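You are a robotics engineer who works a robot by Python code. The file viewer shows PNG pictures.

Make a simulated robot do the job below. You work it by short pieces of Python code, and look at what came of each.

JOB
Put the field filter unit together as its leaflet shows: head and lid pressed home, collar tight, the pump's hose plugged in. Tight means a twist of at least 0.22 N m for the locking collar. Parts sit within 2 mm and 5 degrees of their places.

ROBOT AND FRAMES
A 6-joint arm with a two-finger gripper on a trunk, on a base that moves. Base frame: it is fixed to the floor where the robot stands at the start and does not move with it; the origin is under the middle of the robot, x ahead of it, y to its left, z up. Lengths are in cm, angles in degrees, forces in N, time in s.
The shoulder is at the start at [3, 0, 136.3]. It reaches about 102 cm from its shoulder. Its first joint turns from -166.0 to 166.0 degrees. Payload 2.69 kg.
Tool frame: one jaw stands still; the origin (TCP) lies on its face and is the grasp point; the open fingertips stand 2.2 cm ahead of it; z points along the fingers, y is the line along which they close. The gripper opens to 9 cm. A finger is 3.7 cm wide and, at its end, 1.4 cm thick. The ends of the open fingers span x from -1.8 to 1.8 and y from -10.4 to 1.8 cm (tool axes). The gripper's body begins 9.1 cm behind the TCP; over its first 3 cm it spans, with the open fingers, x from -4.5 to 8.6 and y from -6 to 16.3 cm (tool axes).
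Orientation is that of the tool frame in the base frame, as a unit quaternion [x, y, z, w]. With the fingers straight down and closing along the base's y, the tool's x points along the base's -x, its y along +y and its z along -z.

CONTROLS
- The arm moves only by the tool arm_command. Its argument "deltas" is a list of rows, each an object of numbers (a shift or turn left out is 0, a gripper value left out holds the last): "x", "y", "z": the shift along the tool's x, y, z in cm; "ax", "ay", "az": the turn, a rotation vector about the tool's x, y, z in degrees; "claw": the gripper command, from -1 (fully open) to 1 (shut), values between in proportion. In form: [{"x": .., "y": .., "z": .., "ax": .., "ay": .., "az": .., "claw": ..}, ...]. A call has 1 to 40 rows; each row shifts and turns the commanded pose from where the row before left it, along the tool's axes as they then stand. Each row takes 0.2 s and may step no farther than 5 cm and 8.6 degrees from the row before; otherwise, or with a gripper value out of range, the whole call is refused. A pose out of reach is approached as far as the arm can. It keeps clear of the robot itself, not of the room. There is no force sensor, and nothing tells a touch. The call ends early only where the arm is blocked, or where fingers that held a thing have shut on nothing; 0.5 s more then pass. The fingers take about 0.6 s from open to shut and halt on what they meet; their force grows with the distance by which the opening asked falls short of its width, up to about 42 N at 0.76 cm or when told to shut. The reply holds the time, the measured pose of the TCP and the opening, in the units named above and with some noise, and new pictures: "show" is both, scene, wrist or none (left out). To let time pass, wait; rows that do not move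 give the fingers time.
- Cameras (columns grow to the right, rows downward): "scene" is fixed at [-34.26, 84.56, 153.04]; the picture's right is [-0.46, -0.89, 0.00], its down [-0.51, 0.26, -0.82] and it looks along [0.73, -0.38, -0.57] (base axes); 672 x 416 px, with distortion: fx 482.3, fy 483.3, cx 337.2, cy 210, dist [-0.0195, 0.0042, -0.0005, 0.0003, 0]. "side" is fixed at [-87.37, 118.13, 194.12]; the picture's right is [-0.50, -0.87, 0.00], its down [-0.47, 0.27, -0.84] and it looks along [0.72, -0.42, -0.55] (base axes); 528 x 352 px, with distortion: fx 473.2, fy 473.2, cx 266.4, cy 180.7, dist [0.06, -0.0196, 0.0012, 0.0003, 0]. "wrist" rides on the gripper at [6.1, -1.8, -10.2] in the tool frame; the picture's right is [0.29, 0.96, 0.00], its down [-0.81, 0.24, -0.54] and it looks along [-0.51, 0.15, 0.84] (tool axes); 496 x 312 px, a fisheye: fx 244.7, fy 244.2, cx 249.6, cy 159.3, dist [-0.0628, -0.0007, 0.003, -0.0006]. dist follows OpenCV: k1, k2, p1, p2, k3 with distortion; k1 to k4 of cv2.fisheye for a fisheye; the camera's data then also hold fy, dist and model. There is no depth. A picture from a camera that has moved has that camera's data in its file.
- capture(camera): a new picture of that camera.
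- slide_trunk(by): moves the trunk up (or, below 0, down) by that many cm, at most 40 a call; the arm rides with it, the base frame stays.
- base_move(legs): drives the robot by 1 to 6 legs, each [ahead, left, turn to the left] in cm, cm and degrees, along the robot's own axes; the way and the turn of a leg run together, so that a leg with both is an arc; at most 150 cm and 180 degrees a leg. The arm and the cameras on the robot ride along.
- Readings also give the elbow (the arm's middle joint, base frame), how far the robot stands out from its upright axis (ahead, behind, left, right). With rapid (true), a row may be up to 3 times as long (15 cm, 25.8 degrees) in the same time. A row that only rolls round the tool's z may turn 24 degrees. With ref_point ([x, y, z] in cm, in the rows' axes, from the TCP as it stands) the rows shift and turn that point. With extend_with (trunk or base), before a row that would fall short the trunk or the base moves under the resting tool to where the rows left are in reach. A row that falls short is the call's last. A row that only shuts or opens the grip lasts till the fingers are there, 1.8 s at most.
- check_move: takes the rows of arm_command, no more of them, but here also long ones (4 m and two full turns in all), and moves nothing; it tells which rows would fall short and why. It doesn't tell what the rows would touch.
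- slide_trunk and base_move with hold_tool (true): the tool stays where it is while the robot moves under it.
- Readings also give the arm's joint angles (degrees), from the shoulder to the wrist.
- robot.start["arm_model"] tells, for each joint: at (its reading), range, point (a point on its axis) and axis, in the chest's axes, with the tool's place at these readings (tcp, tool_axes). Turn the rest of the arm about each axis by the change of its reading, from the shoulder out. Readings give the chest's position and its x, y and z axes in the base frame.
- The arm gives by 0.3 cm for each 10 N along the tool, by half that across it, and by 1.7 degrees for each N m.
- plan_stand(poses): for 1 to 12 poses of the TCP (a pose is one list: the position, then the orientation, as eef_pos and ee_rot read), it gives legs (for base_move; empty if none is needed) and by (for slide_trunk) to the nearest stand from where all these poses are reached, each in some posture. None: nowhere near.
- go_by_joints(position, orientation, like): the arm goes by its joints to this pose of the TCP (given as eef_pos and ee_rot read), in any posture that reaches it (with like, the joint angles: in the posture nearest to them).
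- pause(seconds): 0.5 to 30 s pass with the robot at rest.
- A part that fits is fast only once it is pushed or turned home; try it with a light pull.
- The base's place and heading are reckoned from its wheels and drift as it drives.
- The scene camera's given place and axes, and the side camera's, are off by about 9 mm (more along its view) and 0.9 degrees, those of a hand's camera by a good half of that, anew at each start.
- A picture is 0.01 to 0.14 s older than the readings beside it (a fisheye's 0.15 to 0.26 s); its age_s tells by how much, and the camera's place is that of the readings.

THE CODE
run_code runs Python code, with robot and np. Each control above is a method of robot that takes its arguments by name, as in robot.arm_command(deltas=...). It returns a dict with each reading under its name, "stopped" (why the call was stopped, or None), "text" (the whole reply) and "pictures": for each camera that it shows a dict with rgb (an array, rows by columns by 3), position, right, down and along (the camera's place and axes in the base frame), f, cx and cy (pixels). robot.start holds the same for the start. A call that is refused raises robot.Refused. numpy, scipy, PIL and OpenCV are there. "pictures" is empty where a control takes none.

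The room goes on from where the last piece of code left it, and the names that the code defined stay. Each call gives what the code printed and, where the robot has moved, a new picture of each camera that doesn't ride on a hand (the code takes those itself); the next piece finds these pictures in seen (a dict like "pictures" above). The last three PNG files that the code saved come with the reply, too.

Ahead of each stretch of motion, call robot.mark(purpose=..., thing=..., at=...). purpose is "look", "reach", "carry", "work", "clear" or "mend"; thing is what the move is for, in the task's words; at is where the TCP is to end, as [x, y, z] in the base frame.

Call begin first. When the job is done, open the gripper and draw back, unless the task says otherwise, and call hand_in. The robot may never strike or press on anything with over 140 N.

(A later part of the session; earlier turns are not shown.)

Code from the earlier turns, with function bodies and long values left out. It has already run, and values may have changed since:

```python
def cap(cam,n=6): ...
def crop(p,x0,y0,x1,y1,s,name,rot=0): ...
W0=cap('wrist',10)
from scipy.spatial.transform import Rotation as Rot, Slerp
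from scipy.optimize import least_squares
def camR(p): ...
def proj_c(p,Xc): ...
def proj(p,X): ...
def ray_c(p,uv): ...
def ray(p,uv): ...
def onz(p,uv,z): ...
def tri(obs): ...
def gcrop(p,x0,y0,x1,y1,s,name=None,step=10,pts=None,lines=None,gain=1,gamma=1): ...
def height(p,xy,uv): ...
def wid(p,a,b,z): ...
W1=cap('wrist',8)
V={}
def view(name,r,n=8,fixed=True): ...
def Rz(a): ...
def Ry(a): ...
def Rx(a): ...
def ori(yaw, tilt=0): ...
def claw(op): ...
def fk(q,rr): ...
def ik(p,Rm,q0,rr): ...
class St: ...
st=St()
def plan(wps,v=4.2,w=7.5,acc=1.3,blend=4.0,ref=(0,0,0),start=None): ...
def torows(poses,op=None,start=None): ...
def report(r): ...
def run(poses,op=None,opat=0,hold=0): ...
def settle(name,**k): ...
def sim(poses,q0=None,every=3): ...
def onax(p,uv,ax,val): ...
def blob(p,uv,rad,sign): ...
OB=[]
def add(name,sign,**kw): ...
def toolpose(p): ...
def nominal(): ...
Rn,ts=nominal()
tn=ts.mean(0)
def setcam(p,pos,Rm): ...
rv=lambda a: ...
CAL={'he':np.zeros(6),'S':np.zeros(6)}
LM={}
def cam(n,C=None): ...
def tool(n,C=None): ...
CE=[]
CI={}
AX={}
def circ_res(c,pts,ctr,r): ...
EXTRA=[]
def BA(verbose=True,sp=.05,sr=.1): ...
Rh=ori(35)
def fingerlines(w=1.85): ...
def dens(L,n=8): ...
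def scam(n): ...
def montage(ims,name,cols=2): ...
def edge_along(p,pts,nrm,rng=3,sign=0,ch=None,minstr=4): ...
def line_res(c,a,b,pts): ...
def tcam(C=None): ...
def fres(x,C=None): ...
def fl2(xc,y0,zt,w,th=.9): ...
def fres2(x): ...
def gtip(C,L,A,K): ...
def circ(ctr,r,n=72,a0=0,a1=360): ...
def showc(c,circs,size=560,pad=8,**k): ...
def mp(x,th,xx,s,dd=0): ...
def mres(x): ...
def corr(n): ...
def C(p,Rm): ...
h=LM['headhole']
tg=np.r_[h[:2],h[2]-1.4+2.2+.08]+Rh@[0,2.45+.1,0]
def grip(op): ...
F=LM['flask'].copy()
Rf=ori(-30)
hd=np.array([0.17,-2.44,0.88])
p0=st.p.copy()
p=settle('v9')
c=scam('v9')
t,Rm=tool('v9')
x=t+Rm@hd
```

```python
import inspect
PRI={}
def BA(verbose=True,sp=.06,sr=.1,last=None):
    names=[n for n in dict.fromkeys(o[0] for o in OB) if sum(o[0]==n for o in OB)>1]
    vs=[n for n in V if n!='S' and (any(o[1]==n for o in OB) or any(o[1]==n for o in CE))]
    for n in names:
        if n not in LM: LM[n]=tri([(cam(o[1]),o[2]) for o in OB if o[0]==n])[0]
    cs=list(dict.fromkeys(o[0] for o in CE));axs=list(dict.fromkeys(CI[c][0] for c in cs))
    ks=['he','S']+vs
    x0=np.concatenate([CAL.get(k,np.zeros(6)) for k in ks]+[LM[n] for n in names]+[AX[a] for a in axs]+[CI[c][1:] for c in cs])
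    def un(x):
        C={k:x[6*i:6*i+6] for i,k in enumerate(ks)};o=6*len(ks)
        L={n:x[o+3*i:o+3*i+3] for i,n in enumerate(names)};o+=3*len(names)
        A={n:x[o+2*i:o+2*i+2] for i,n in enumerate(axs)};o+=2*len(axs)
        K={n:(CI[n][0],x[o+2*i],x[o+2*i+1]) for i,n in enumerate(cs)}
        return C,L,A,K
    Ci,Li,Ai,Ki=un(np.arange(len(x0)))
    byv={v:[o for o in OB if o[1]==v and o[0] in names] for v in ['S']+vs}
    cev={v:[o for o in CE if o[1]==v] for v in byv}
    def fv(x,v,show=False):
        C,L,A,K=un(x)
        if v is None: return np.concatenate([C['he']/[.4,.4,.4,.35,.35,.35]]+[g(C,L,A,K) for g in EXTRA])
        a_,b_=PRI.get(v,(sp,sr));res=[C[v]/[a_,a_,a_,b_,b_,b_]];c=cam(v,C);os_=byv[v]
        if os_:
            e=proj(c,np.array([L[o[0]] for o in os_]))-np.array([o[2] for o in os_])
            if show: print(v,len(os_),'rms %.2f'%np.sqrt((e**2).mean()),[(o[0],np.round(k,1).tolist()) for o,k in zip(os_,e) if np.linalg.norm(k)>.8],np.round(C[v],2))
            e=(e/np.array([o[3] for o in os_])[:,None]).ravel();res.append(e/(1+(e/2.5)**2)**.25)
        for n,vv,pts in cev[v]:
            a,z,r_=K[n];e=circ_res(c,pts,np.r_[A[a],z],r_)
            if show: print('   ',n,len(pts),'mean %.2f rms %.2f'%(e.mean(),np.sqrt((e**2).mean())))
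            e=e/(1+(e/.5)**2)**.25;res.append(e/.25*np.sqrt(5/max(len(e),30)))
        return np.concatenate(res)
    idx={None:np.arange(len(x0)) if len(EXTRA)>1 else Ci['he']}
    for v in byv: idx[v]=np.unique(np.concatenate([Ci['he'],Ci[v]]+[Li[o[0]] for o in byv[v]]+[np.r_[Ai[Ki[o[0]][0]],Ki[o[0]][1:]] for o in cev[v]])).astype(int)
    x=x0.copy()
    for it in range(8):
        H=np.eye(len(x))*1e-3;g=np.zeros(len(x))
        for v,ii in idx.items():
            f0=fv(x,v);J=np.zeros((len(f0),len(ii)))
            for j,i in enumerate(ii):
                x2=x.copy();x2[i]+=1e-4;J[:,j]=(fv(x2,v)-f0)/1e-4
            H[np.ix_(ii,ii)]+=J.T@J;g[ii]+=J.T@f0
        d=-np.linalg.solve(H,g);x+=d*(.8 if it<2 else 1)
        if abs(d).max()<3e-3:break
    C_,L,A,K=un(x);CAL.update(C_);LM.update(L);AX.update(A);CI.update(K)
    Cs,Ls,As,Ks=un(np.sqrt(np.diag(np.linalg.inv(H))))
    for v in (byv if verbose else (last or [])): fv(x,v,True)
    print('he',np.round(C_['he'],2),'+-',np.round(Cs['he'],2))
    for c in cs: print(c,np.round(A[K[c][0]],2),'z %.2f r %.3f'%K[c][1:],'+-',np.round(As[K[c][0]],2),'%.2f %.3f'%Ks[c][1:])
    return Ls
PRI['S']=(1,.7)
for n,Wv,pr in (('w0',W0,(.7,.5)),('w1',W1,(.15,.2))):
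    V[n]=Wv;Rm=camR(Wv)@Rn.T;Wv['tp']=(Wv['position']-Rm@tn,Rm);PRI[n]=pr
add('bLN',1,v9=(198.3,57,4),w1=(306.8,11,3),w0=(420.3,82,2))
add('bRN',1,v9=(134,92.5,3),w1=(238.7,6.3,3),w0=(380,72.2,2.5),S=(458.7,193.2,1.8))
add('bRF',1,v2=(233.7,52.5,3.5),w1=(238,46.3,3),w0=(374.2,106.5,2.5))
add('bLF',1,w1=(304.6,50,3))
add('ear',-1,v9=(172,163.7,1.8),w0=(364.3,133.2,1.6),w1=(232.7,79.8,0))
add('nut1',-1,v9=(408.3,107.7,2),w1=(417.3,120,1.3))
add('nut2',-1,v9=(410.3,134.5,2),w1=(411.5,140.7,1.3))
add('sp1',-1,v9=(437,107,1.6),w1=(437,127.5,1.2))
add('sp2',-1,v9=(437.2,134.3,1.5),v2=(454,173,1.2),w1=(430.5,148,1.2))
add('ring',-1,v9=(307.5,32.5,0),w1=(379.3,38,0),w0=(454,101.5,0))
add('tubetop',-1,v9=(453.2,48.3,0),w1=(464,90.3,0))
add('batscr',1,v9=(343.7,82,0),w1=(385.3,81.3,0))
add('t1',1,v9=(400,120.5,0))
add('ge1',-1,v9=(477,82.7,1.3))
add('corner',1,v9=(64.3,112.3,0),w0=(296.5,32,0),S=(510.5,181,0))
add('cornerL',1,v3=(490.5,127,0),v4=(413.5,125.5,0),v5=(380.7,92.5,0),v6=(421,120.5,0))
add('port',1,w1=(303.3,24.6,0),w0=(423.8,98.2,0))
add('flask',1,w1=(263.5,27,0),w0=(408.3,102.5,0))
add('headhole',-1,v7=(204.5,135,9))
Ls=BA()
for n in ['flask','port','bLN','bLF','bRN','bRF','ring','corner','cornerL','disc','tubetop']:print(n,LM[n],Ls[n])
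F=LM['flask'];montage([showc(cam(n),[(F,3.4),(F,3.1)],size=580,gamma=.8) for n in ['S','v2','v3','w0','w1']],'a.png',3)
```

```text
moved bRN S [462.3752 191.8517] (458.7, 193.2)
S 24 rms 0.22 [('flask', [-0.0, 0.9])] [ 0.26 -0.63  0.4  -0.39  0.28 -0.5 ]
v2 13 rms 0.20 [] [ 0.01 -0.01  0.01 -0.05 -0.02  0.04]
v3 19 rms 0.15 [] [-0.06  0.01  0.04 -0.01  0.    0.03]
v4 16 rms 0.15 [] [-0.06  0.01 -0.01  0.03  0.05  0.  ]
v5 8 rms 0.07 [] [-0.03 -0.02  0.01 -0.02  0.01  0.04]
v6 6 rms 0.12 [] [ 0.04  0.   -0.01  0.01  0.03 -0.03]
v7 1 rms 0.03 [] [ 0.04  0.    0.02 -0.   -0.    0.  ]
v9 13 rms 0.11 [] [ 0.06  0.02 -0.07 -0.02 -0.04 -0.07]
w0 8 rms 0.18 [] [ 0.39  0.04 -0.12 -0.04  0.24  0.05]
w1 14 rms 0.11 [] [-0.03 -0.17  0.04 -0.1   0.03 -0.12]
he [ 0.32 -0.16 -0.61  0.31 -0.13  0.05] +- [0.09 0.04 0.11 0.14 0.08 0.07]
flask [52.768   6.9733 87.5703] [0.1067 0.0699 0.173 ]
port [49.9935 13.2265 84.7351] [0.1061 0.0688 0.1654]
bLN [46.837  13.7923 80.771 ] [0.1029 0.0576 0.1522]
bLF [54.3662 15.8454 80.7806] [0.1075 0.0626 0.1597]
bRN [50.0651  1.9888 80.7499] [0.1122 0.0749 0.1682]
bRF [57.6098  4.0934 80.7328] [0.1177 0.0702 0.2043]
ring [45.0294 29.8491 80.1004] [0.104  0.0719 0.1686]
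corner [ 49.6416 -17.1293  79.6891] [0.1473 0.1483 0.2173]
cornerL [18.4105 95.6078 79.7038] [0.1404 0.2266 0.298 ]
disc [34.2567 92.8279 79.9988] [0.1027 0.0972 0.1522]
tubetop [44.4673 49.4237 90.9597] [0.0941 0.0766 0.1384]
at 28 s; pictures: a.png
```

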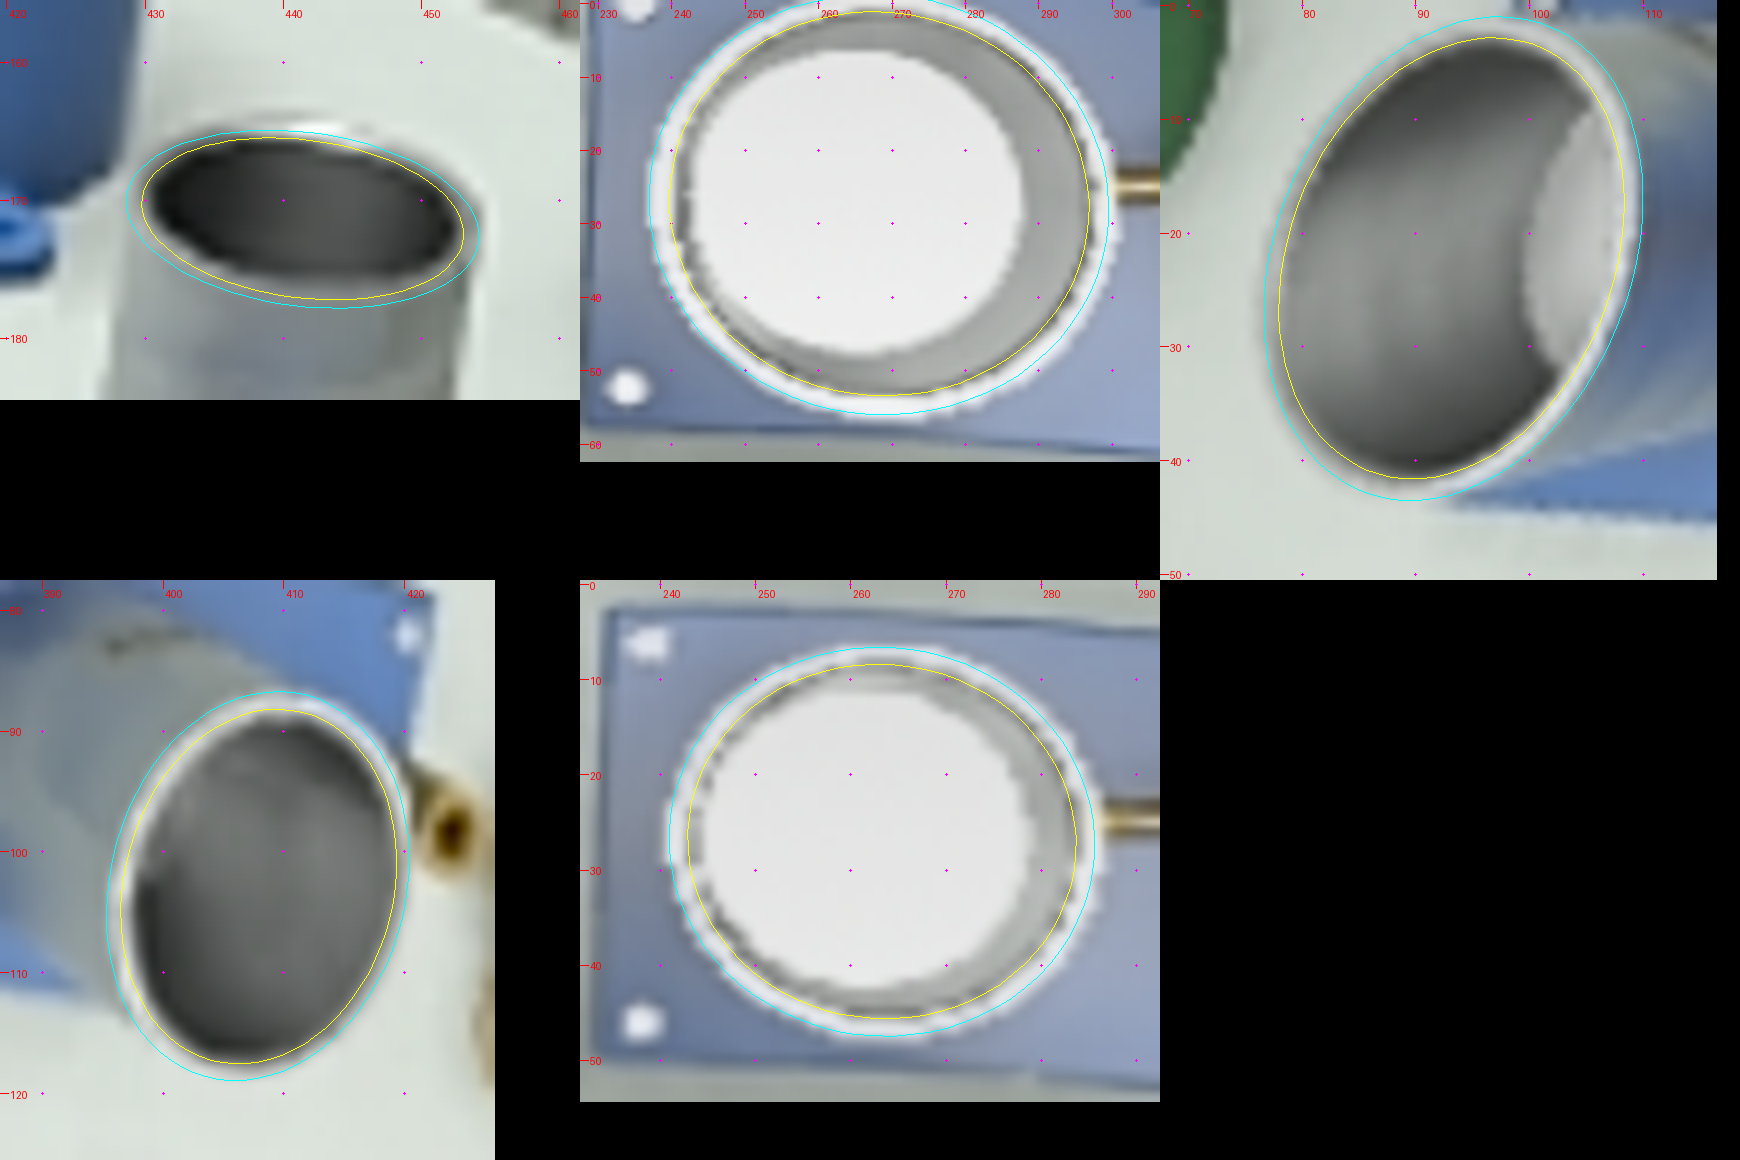

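```python
def cedges(c,ctr,r,sign,rng=1.8,a0=0,a1=360,n=48,ch=None,minstr=5,mask=None):
    """sign +1: brighter outward"""
    X=circ(ctr,r,n,a0,a1);q=proj(c,X);T=proj(c,circ(ctr,r,n,a0+.5,a1+.5))-q;T/=np.linalg.norm(T,axis=1)[:,None]
    N=np.c_[T[:,1],-T[:,0]];o=proj(c,circ(ctr,r+.05,n,a0,a1))-q;N*=np.sign((N*o).sum(1))[:,None]
    e,ok=edge_along(c,q,N,rng,sign,ch,minstr)
    if mask is not None: ok&=np.array([bool(mask(*x)) for x in e])
    return e[ok]
def addc(name,views,sign,**k):
    a,z,r=CI[name]
    for v in views:
        e=cedges(cam(v),np.r_[AX[a],z],r,sign,**k)
        CE[:]=[o for o in CE if not(o[0]==name and o[1]==v)]
        if len(e)>4:CE.append((name,v,e))
AX['flask']=F[:2].copy();CI['fin']=('flask',87.62,3.05)
addc('fin',['S','v2','v3','w0','w1'],1,rng=1.5)
OB[:]=[o for o in OB if o[0]!='flask']
AX['ring']=LM['ring'][:2].copy();CI['rout']=('ring',79.95,2.02);CI['rin']=('ring',79.95,1.62)
addc('rout',['v2','v3','v9','w1'],1,ch=(0,1,0));addc('rin',['v3','v9'],-1,ch=(0,1,0))
Ls=BA(False,last=['S','v2','v3','v9'])
F=np.r_[AX['flask'],CI['fin'][1]]
# head in the tool frame, from its own edges
def held(n):
    c=dict(tcam());c['rgb']=V[n]['rgb'];c['f32']=V[n]['f32'];return c
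def fitc(c,pts,ctr,r,fix='r'):
    if fix=='r': s=least_squares(lambda x:circ_res(c,pts,x,r),ctr,loss='soft_l1',f_scale=.3);return s.x,r,np.std(s.fun)
    if fix=='z': s=least_squares(lambda x:circ_res(c,pts,np.r_[x[:2],ctr[2]],x[2]),np.r_[ctr[:2],r],loss='soft_l1',f_scale=.3);return np.r_[s.x[:2],ctr[2]],s.x[2],np.std(s.fun)
    s=least_squares(lambda x:circ_res(c,pts,np.r_[x,ctr[2]],r),ctr[:2],loss='soft_l1',f_scale=.3);return np.r_[s.x,ctr[2]],r,np.std(s.fun)
t,Rm=tool('v7');h7=Rm.T@(LM['headhole']-t);print('v7 hole in tool',h7)
for dz in (0,.1):print(onax(tcam(),(209.34,134.22),2,h7[2]+dz))
hd=onax(tcam(),(209.34,134.22),2,h7[2]+.06)[0]
corr('v9')
tg=np.r_[F[:2],F[2]+3.6+.9]-Rf@hd;print(tg)
run(plan([C(tg+[0,0,3],Rf),C(tg,Rf)],blend=2.5))
p=settle('v10');c=cam('v10');gcrop(c,0,0,496,312,3,'a.png',step=20,pts=proj(c,np.array(list(LM.values()))))
c=scam('v10');t,Rm=tool('v10');x=t+Rm@hd
showc(c,[(x+[0,0,.22],2.45),(F,3.45)],size=900,pad=14,gamma=.6).save('b.png')
print(blob(p,(209,135),9,-1))
```

```text
S 23 rms 0.17 [] [ 0.26 -0.58  0.38 -0.36  0.29 -0.54]
    fin 47 mean 0.29 rms 0.38
v2 12 rms 0.22 [('ear', [-0.2, 0.8])] [ 0.   -0.01 -0.01 -0.03 -0.03  0.03]
    fin 47 mean -0.14 rms 0.23
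    rout 49 mean -0.31 rms 0.43
v3 18 rms 0.15 [] [-0.06  0.02  0.06 -0.04 -0.    0.02]
    fin 49 mean 0.17 rms 0.36
    rout 49 mean 0.23 rms 0.25
    rin 49 mean -0.08 rms 0.15
v9 13 rms 0.11 [] [ 0.07  0.01 -0.06 -0.01 -0.06 -0.05]
    rout 49 mean 0.05 rms 0.23
    rin 49 mean 0.07 rms 0.12
he [ 0.31 -0.16 -0.61  0.3  -0.14  0.04] +- [0.09 0.04 0.11 0.13 0.08 0.07]
fin [52.77  7.02] z 87.87 r 3.096 +- [0.1  0.06] 0.14 0.013
rout [45.07 29.87] z 80.06 r 2.102 +- [0.09 0.06] 0.15 0.013
rin [45.07 29.87] z 79.99 r 1.608 +- [0.09 0.06] 0.21 0.015
v7 hole in tool [ 0.11   -2.6741  0.9029]
[[ 0.2275 -2.4239  0.9029]]
[[ 0.1749 -2.4278  1.0029]]
cmd-true [0.13 0.08 0.17] [-0.02  0.19  0.05]
[54.1501  9.0247 93.3303]
t 30.4 pos [54.12, 9.26, 93.58] err [-0.16  0.15  0.08] rot err [-0.18 -0.02  0.18] open 4.7 q [23.7, 47.9, 0.0, 105.7, -0.3, 26.3, 6.8]  
v10 pos [54.11, 9.26, 93.56] err [-0.17  0.15  0.06] rot [-0.12 -0.04  0.19] open 4.7
[209.1956 134.7149]
at 31 s; pictures: scene, side, a.png, b.png
```

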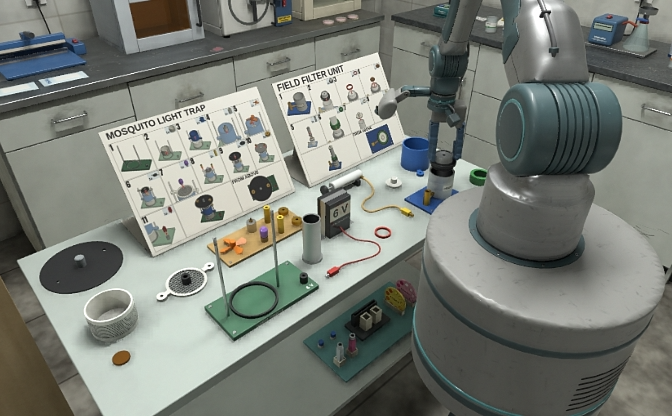

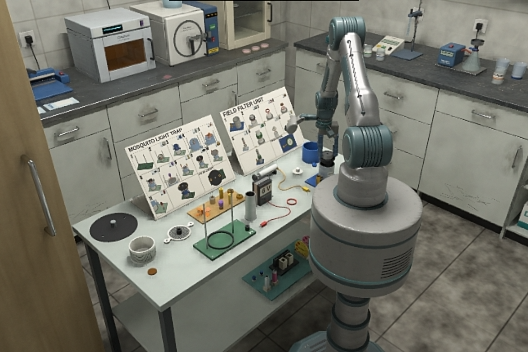

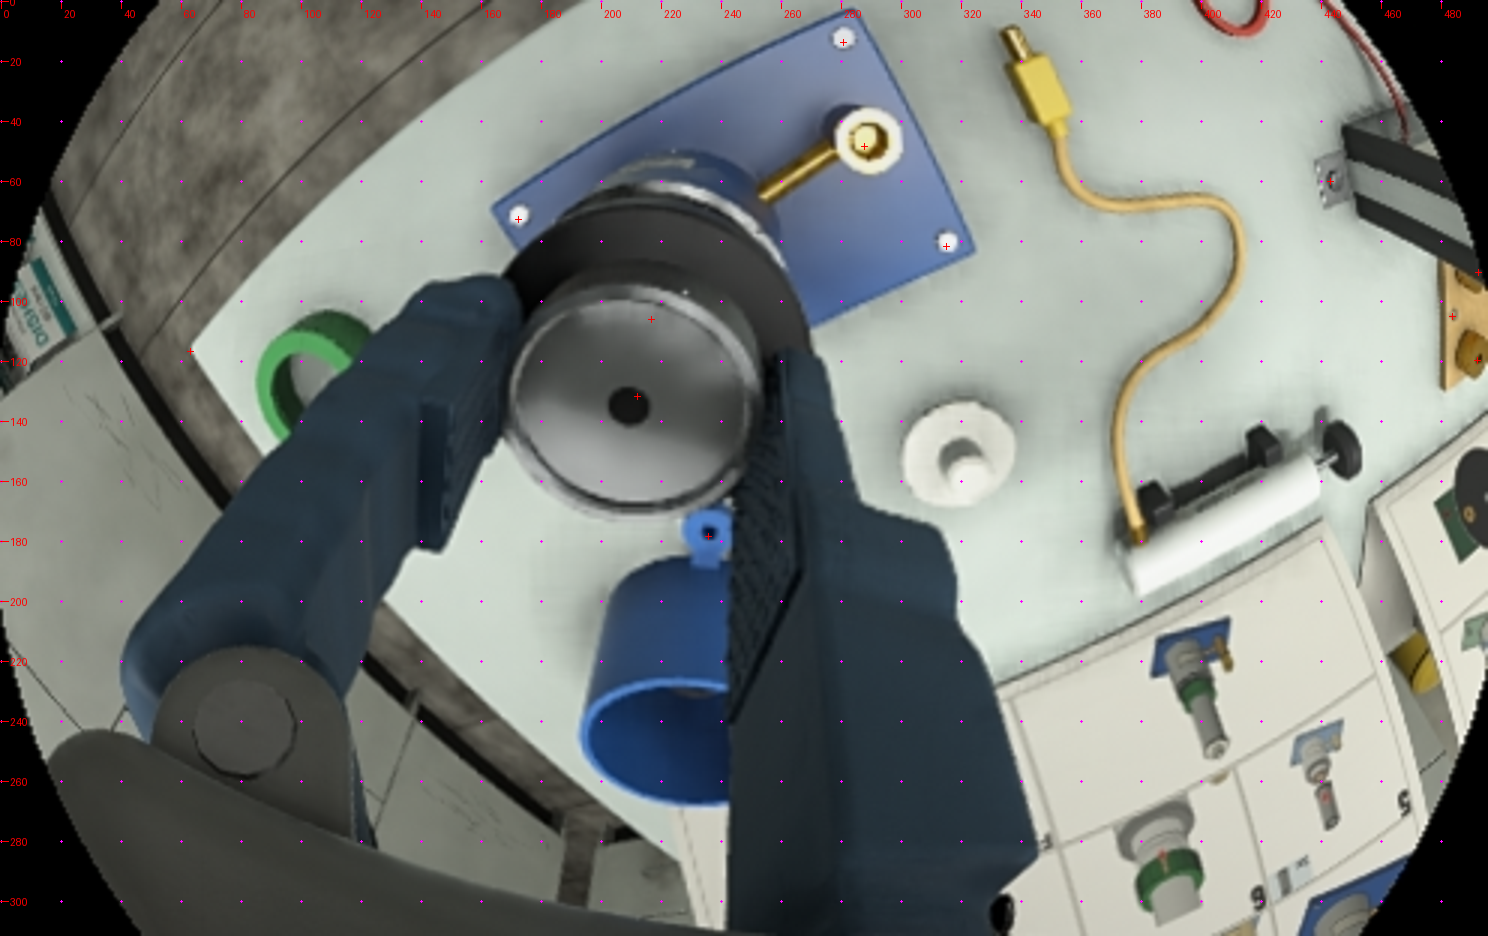

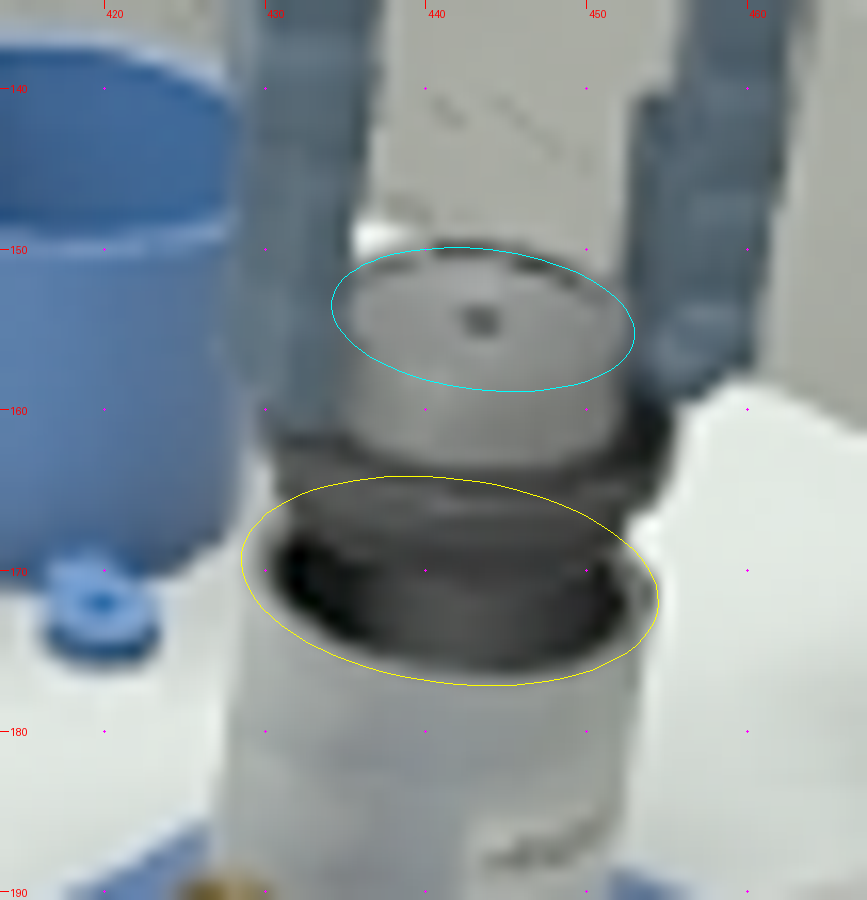

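```python
add('bLN',1,v10=(281,12,5));add('bRN',1,v10=(172.7,71.3,5));add('bLF',1,v10=(315.5,80,5));add('ear',-1,v10=(236,177.2,3))
add('port',1,v10=(289.5,46.3,0));add('corner',1,v10=(63,115,0));add('batscr',1,v10=(443.5,59.5,0))
Ls=BA(False,last=['v10'])
F=np.r_[AX['flask'],CI['fin'][1]]
t,Rm=tool('v7');h7=Rm.T@(LM['headhole']-t);hd=onax(tcam(),(209.2,134.71),2,h7[2]+.03)[0]
t,Rm=tool('v10');x=t+Rm@(hd+[0,0,3.6]);print(hd,'bottom-F',x-F,np.degrees(Rm[:2,2]))
corr('v10')
showc(cam('v10'),[(F,3.45),(F,3.08),(t+Rm@(hd+[0,0,2.2]),3.45)],size=1000,gamma=.6).save('a.png')
```

```text
v10 7 rms 0.20 [] [ 0.07 -0.04 -0.   -0.03 -0.04 -0.  ]
he [ 0.27 -0.14 -0.61  0.35 -0.14  0.07] +- [0.08 0.04 0.11 0.12 0.07 0.06]
fin [52.75  7.05] z 87.87 r 3.096 +- [0.08 0.06] 0.14 0.012
rout [45.05 29.89] z 80.07 r 2.102 +- [0.08 0.05] 0.15 0.013
rin [45.05 29.89] z 79.98 r 1.608 +- [0.08 0.05] 0.21 0.015
[ 0.1592 -2.4135  0.9187] bottom-F [0.0293 0.1336 1.2416] [-0.1077 -0.1422]
cmd-true [ 0.17 -0.11 -0.12] [ 0.13  0.08 -0.18]
at 31 s; pictures: a.png
```

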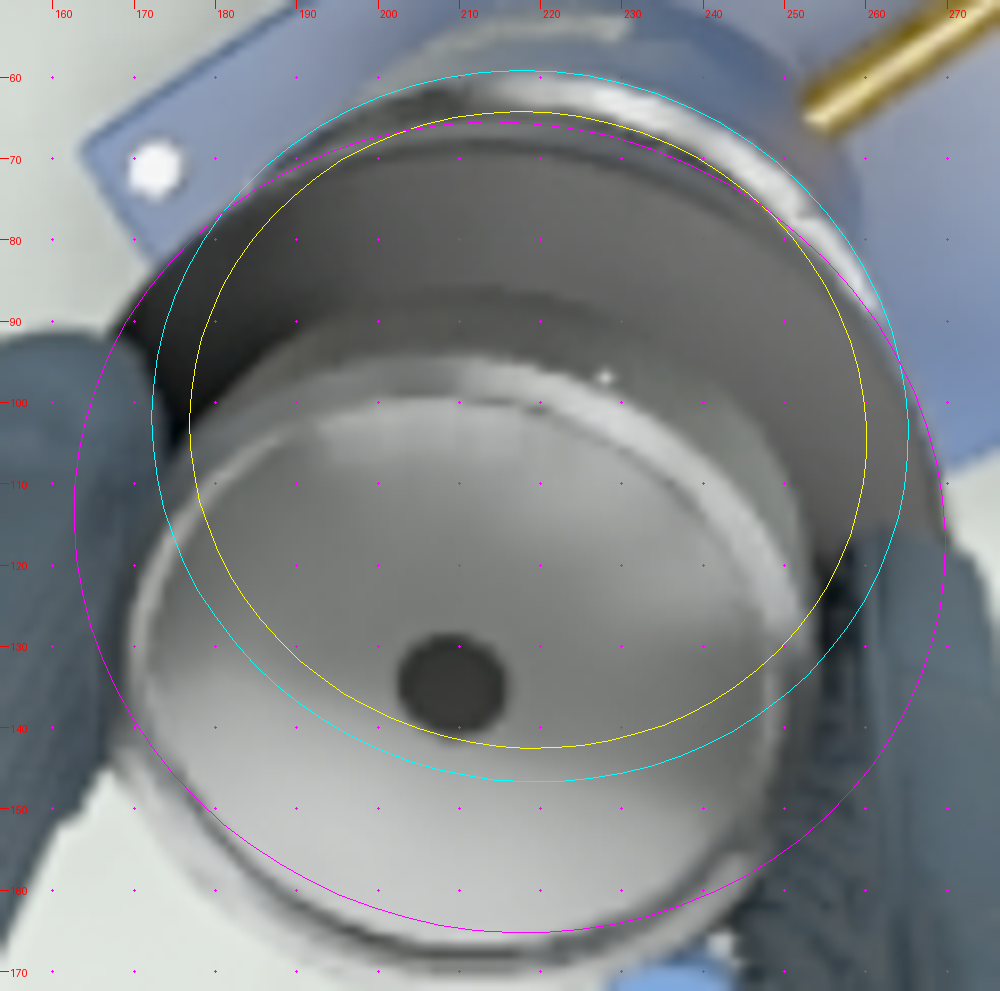

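```python
BL={'bLN':(1,.5),'bRN':(1,.5),'bLF':(1,.5),'bRF':(1,.5),'ear':(-1,.33),'gC':(1,.5),'gB':(1,.5),'gA':(1,.5),'ge1':(-1,.4),'ge2':(-1,.4),'nut1':(-1,.3),'nut2':(-1,.3),'sp1':(-1,.25),'sp2':(-1,.25)}
def auto(n,names):
    c=cam(n)
    for k in names:
        uv=proj(c,LM[k])[0];sg,r_=BL[k];rad=max(1.3,r_*245/np.linalg.norm(LM[k]-c['position']))
        if not(rad<uv[0]<495-rad and rad<uv[1]<311-rad):continue
        u2=blob(V[n],uv,rad,sg)
        if np.linalg.norm(u2-uv)<4: OB[:]=[o for o in OB if not(o[0]==k and o[1]==n)];OB.append((k,n,u2,.25))
        else: print('skip',k)
def locate(n,names=None,sp=.07,sr=.1):
    if names: auto(n,names)
    os_=[o for o in OB if o[1]==n and o[0] in LM];ce=[o for o in CE if o[1]==n]
    def f(x):
        C_=dict(CAL);C_[n]=x;c=cam(n,C_);res=[x/[sp,sp,sp,sr,sr,sr]]
        for o in os_:res.append((proj(c,LM[o[0]])[0]-o[2])/o[3])
        for k,_,pts in ce:
            a,z,r_=CI[k];res.append(circ_res(c,pts,np.r_[AX[a],z],r_)/.25*np.sqrt(5/max(len(pts),30)))
        return np.concatenate(res)
    s=least_squares(f,np.zeros(6),loss='soft_l1',f_scale=2.5);CAL[n]=s.x
    print(n,'loc',np.round(s.x,2),'res',[(o[0],np.round(s.fun[6+2*i:8+2*i]*o[3],1).tolist()) for i,o in enumerate(os_)]);return tool(n)
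def headstate(n):
    t,Rm=locate(n,['bLN','bRN','bLF','ear']);uv=blob(V[n],(209,135),9,-1);x=t+Rm@onax(tcam(),uv,2,hd[2])[0]
    print('tool',np.round(t,2),'cmd-true',np.round(st.p-t,2),'hole px',uv,'hole-F',np.round(x-F,2),'axis height of hole',height(cam(n),F,uv))
seat=np.r_[F[:2],F[2]+2.2]-Rf@hd
robot.mark(purpose='carry',thing='head',at=seat.tolist())
run(plan([C(seat+[0,0,1.7],Rf),C(seat,Rf)],v=.6,acc=.3,blend=.3))
p=settle('v11');headstate('v11')
montage([showc(cam('v11'),[(F,3.45)],size=800,pad=30,gamma=.6),showc(scam('v11'),[(F,3.45)],size=800,pad=16,gamma=.6)],'a.png')
```

```text
t 32.6 pos [54.15, 9.08, 91.01] err [-0.11  0.13  0.14] rot err [ 0.27  0.05 -0.2 ] open 4.7 q [24.0, 51.2, 0.0, 104.3, 0.5, 24.6, 6.4]  
v11 pos [54.15, 9.07, 91.01] err [-0.11  0.12  0.14] rot [ 0.3   0.16 -0.3 ] open 4.7
v11 loc [-0.05 -0.08  0.07 -0.02 -0.01 -0.04] res [('bLN', [-0.1, -0.0]), ('bRN', [-0.1, -0.2]), ('bLF', [0.0, 0.1]), ('ear', [-0.0, 0.1])]
tool [54.06  9.03 91.07] cmd-true [ 0.2  -0.07 -0.21] hole px [209.1703 134.7869] hole-F [-0.05 -0.02  2.28] axis height of hole (np.float64(90.1), np.float64(0.7944274008637486))
at 33 s; pictures: scene, side, a.png
```

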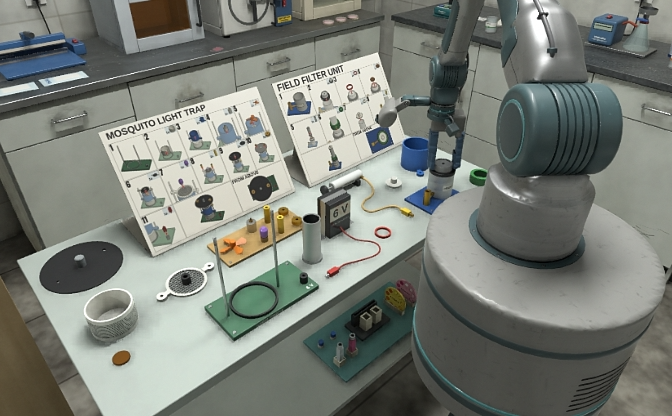

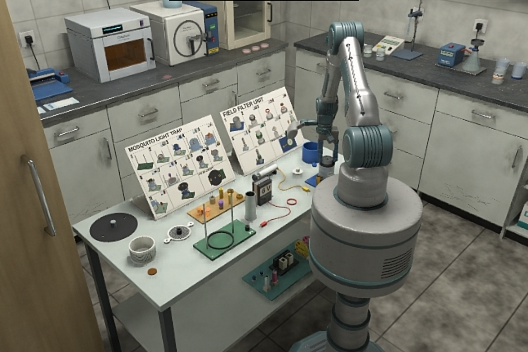

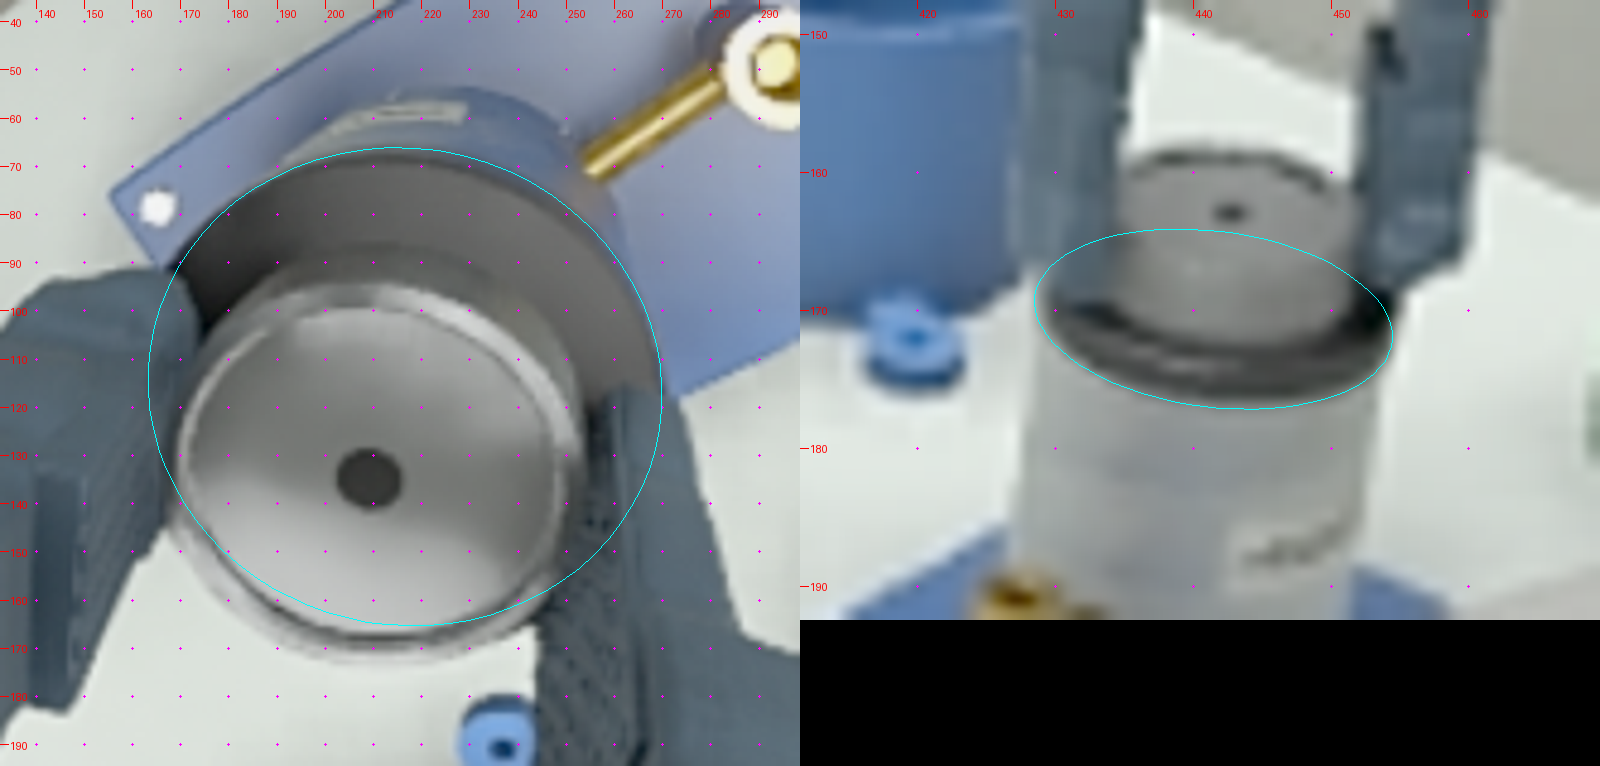

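```python
robot.mark(purpose='work',thing='head',at=(seat-[0,0,.3]).tolist())
pc11=st.p.copy()
run(plan([(st.p-[0,0,1.0],st.R)],v=.3,acc=.3))
p=settle('v12');headstate('v12')
montage([showc(cam('v12'),[(F,3.45)],size=800,pad=30,gamma=.6),showc(scam('v12'),[(F,3.45)],size=800,pad=16,gamma=.6)],'a.png')
```

```text
t 34.4 pos [54.16, 9.07, 90.98] err [-0.1   0.12  1.11] rot err [-0.12  0.39 -0.45] open 4.7 q [23.8, 51.6, 0.0, 103.8, -0.4, 24.9, 7.6]  
v12 pos [54.16, 9.07, 90.98] err [-0.1   0.12  1.11] rot [-0.21  0.3  -0.41] open 4.7
v12 loc [ 0.02 -0.05 -0.01 -0.01 -0.04 -0.04] res [('bLN', [-0.1, 0.1]), ('bRN', [0.1, -0.1]), ('bLF', [0.0, 0.0]), ('ear', [-0.1, 0.1])]
tool [54.08  9.04 91.04] cmd-true [ 0.18 -0.09 -1.18] hole px [209.1068 134.7907] hole-F [-0.04 -0.01  2.27] axis height of hole (np.float64(90.1), np.float64(0.5597970629284951))
at 35 s; pictures: scene, side, a.png
```

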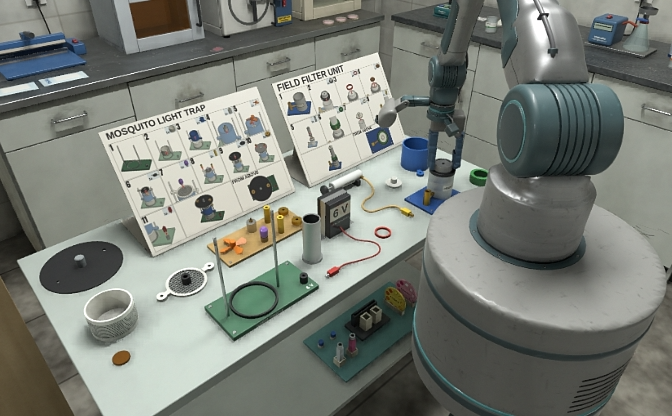

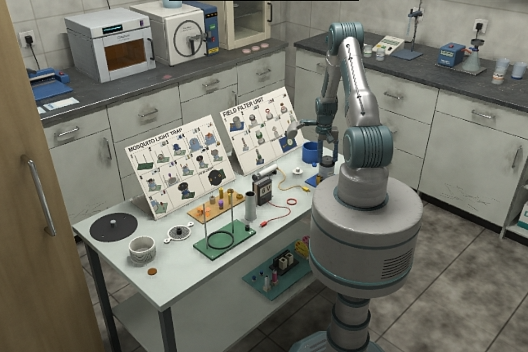

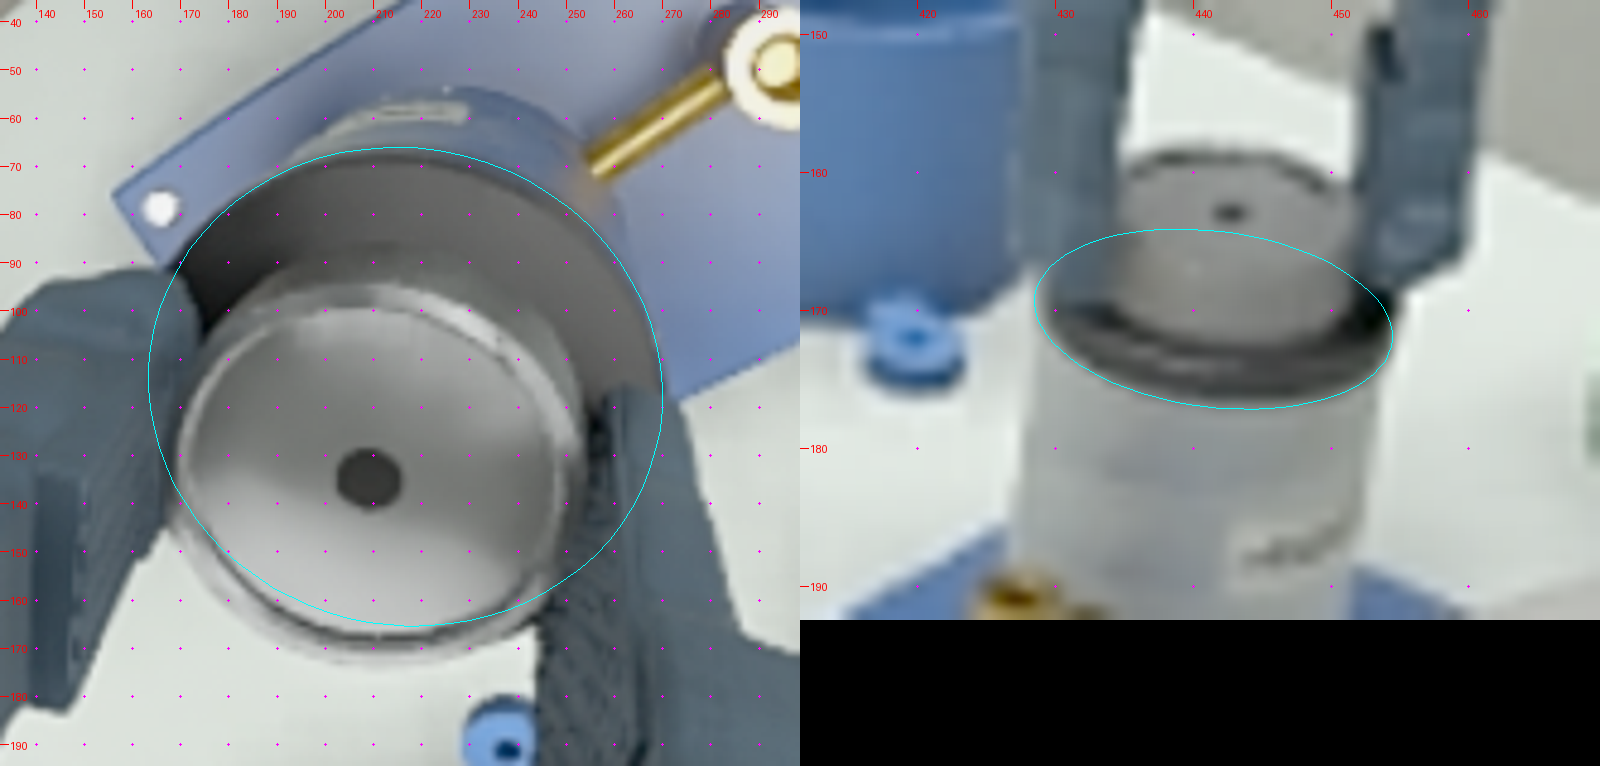

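```python
run(plan([(np.r_[st.p[:2],91.2],st.R)],v=.6,acc=.5))
p=settle('v13');headstate('v13')
```

```text
t 36.0 pos [54.16, 9.07, 90.98] err [-0.1   0.12 -0.22] rot err [-0.04  0.25 -0.45] open 4.7 q [23.9, 51.1, 0.0, 104.6, -0.2, 24.4, 7.3]  
v13 pos [54.16, 9.07, 90.98] err [-0.1   0.12 -0.22] rot [-0.15  0.24 -0.41] open 4.7
v13 loc [ 0.01 -0.05 -0.01 -0.02 -0.03 -0.04] res [('bLN', [-0.1, 0.1]), ('bRN', [0.1, -0.1]), ('bLF', [-0.0, 0.0]), ('ear', [-0.1, 0.1])]
tool [54.07  9.04 91.05] cmd-true [ 0.19 -0.08  0.15] hole px [209.0942 134.785 ] hole-F [-0.05 -0.02  2.27] axis height of hole (np.float64(90.1), np.float64(0.7495434290693986))
at 37 s; pictures: scene, side
```

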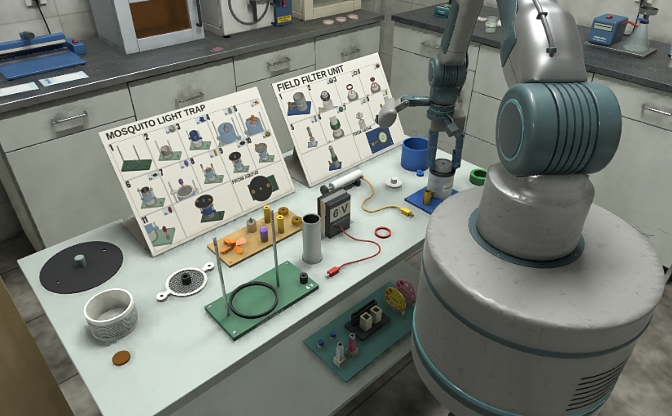

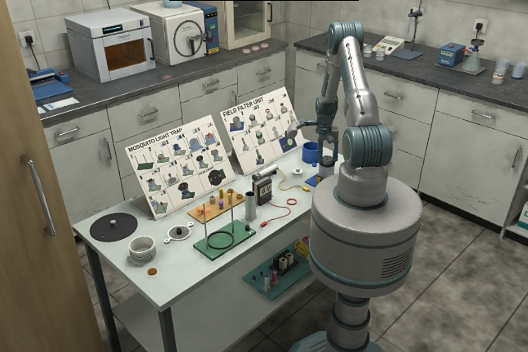

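```python
run(plan([(np.r_[st.p[:2],91.37],st.R)],v=.6,acc=.5))
p=settle('v14');headstate('v14')
c=held('v14')
ims=[gcrop(c,120,80,190,195,8,gamma=.7,gain=2.2)]
for n in ('v9','v14'):
    cc=scam(n);t,Rm=tool(n);u,v=proj(cc,t+Rm@[0,-2.4,0])[0].astype(int)
    L=[np.array([[1.4,y,z] for y in (2,-8)]) for z in (2.2,1.2)]
    ims.append(gcrop(cc,u-24,v-34,u+26,v+18,12,gamma=.8,gain=1.6,lines=[proj(cc,t+l@Rm.T) for l in L]))
montage(ims,'a.png',3)
```

```text
t 37.0 pos [54.16, 9.07, 90.98] err [-0.1   0.12 -0.39] rot err [-0.04  0.25 -0.45] open 4.7 q [23.9, 51.0, 0.0, 104.7, -0.2, 24.3, 7.3]  
v14 pos [54.16, 9.07, 90.98] err [-0.1   0.12 -0.39] rot [-0.15  0.22 -0.41] open 4.7
v14 loc [ 0.01 -0.05 -0.01 -0.02 -0.03 -0.05] res [('bLN', [-0.0, 0.1]), ('bRN', [0.1, -0.1]), ('bLF', [-0.0, -0.0]), ('ear', [-0.1, 0.1])]
tool [54.07  9.04 91.05] cmd-true [ 0.19 -0.08  0.32] hole px [209.1111 134.8044] hole-F [-0.04 -0.01  2.27] axis height of hole (np.float64(90.1), np.float64(0.7018842380218349))
at 38 s; pictures: scene, side, a.png
```

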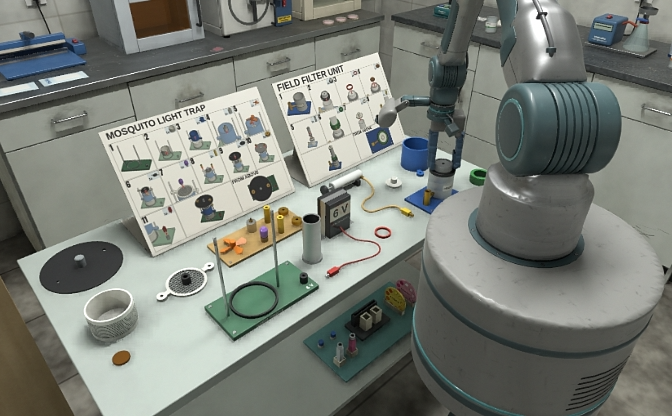

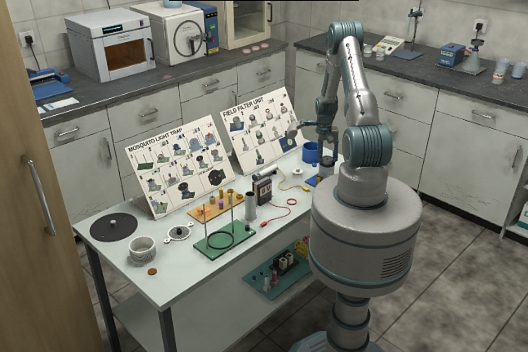

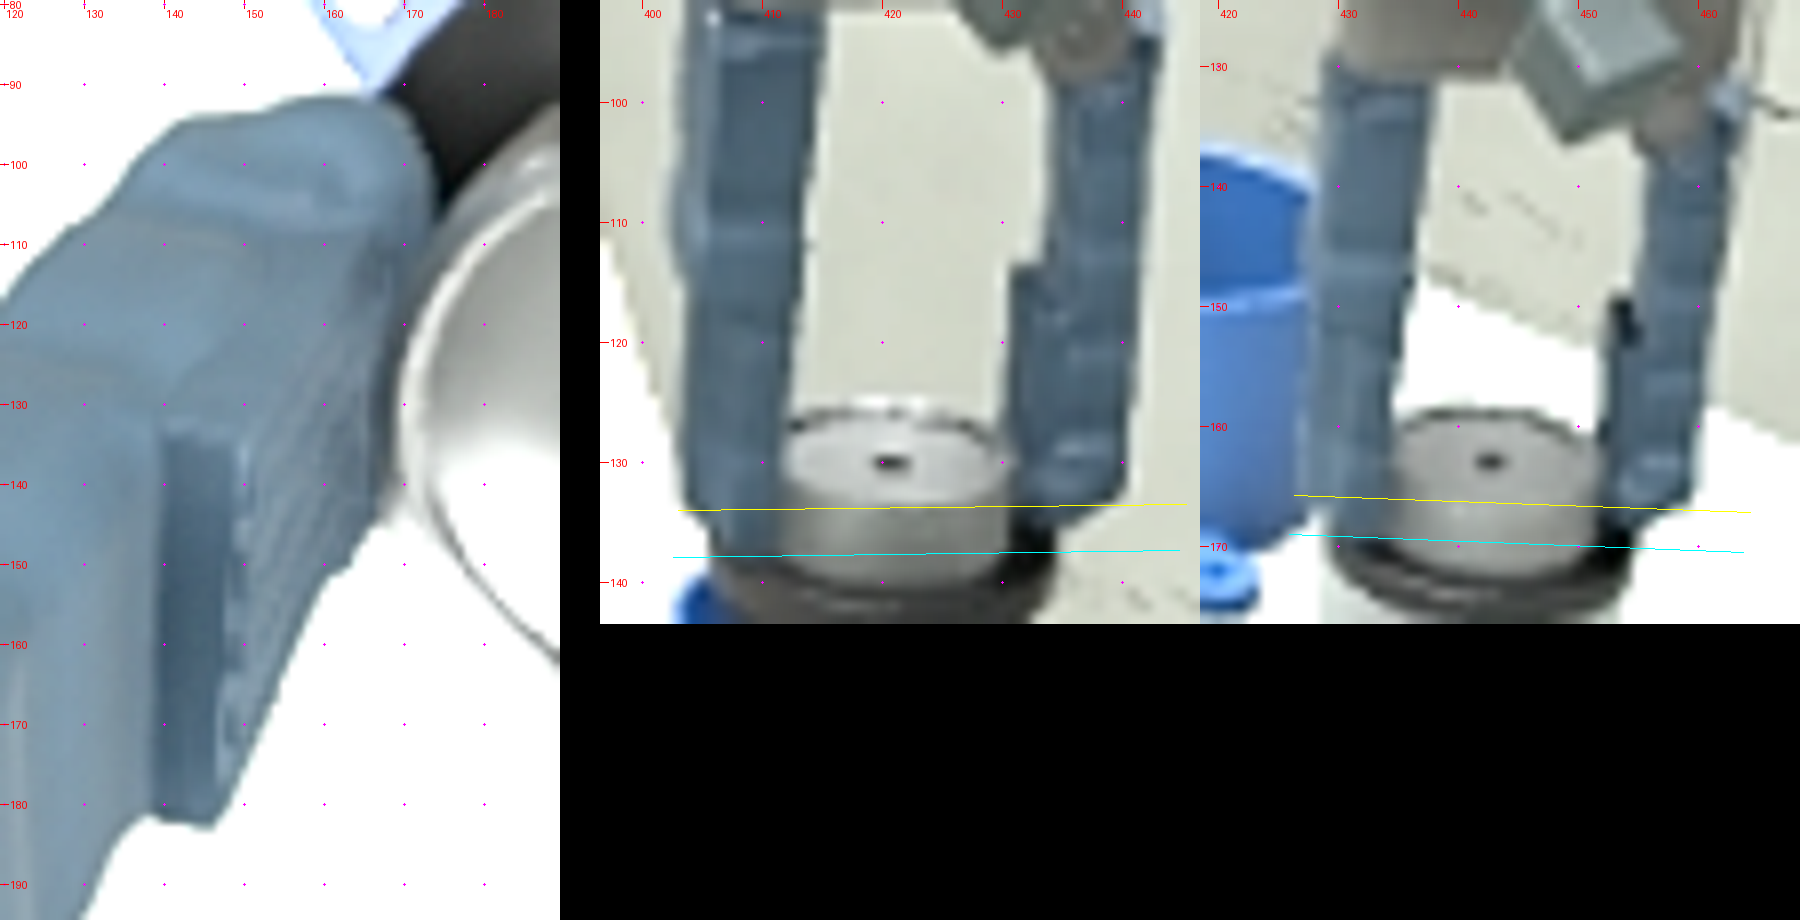

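```python
t,Rm=tool('v14')
up=np.r_[st.p[:2],98]+Rf@[0,.35,0]+[-1,3,0]
robot.mark(purpose='clear',thing='head',at=up.tolist())
pn=np.r_[st.p[:2],91.0]
run([(pn,st.R)],op=5.6,hold=1)
run(plan([(pn+Rf@[0,.3,0]+[0,0,.5],Rf),(pn+Rf@[0,.35,0]+[0,0,3.5],Rf),(up,Rf)],acc=.8,blend=1))
p=settle('v15');c=cam('v15');gcrop(c,0,0,496,312,3,'a.png',step=20)
cc=scam('v15');t,Rm=locate('v15',['bLN','bRN','ear']);u,v=proj(cc,t+Rm@[0,-2.4,0])[0].astype(int)
L=[np.array([[1.4,y,z] for y in (2,-8)]) for z in (2.2,1.2)]
gcrop(cc,u-24,v-24,u+26,v+45,16,'b.png',gamma=.8,gain=1.3,lines=[proj(cc,t+l@Rm.T) for l in L])
```

```text
t 38.5 pos [54.2, 9.07, 91.02] err [-0.06  0.12  0.02] rot err [ 0.23 -0.54  0.17] open 5.58 q [24.2, 51.0, 0.0, 104.8, 1.2, 23.7, 5.3]  
t 40.4 pos [53.22, 12.49, 98.06] err [-0.21  0.23  0.06] rot err [ 0.27 -0.31 -0.02] open 5.58 q [21.0, 41.1, 0.0, 110.6, 0.8, 27.9, 8.8]  
v15 pos [53.21, 12.49, 98.07] err [-0.22  0.23  0.07] rot [ 0.25 -0.39 -0.14] open 5.58
v15 loc [ 0.06 -0.06 -0.01 -0.04 -0.03 -0.03] res [('bLN', [0.0, 0.2]), ('bRN', [-0.1, -0.0]), ('ear', [-0.1, -0.1])]
at 41 s; pictures: scene, side, a.png, b.png
```

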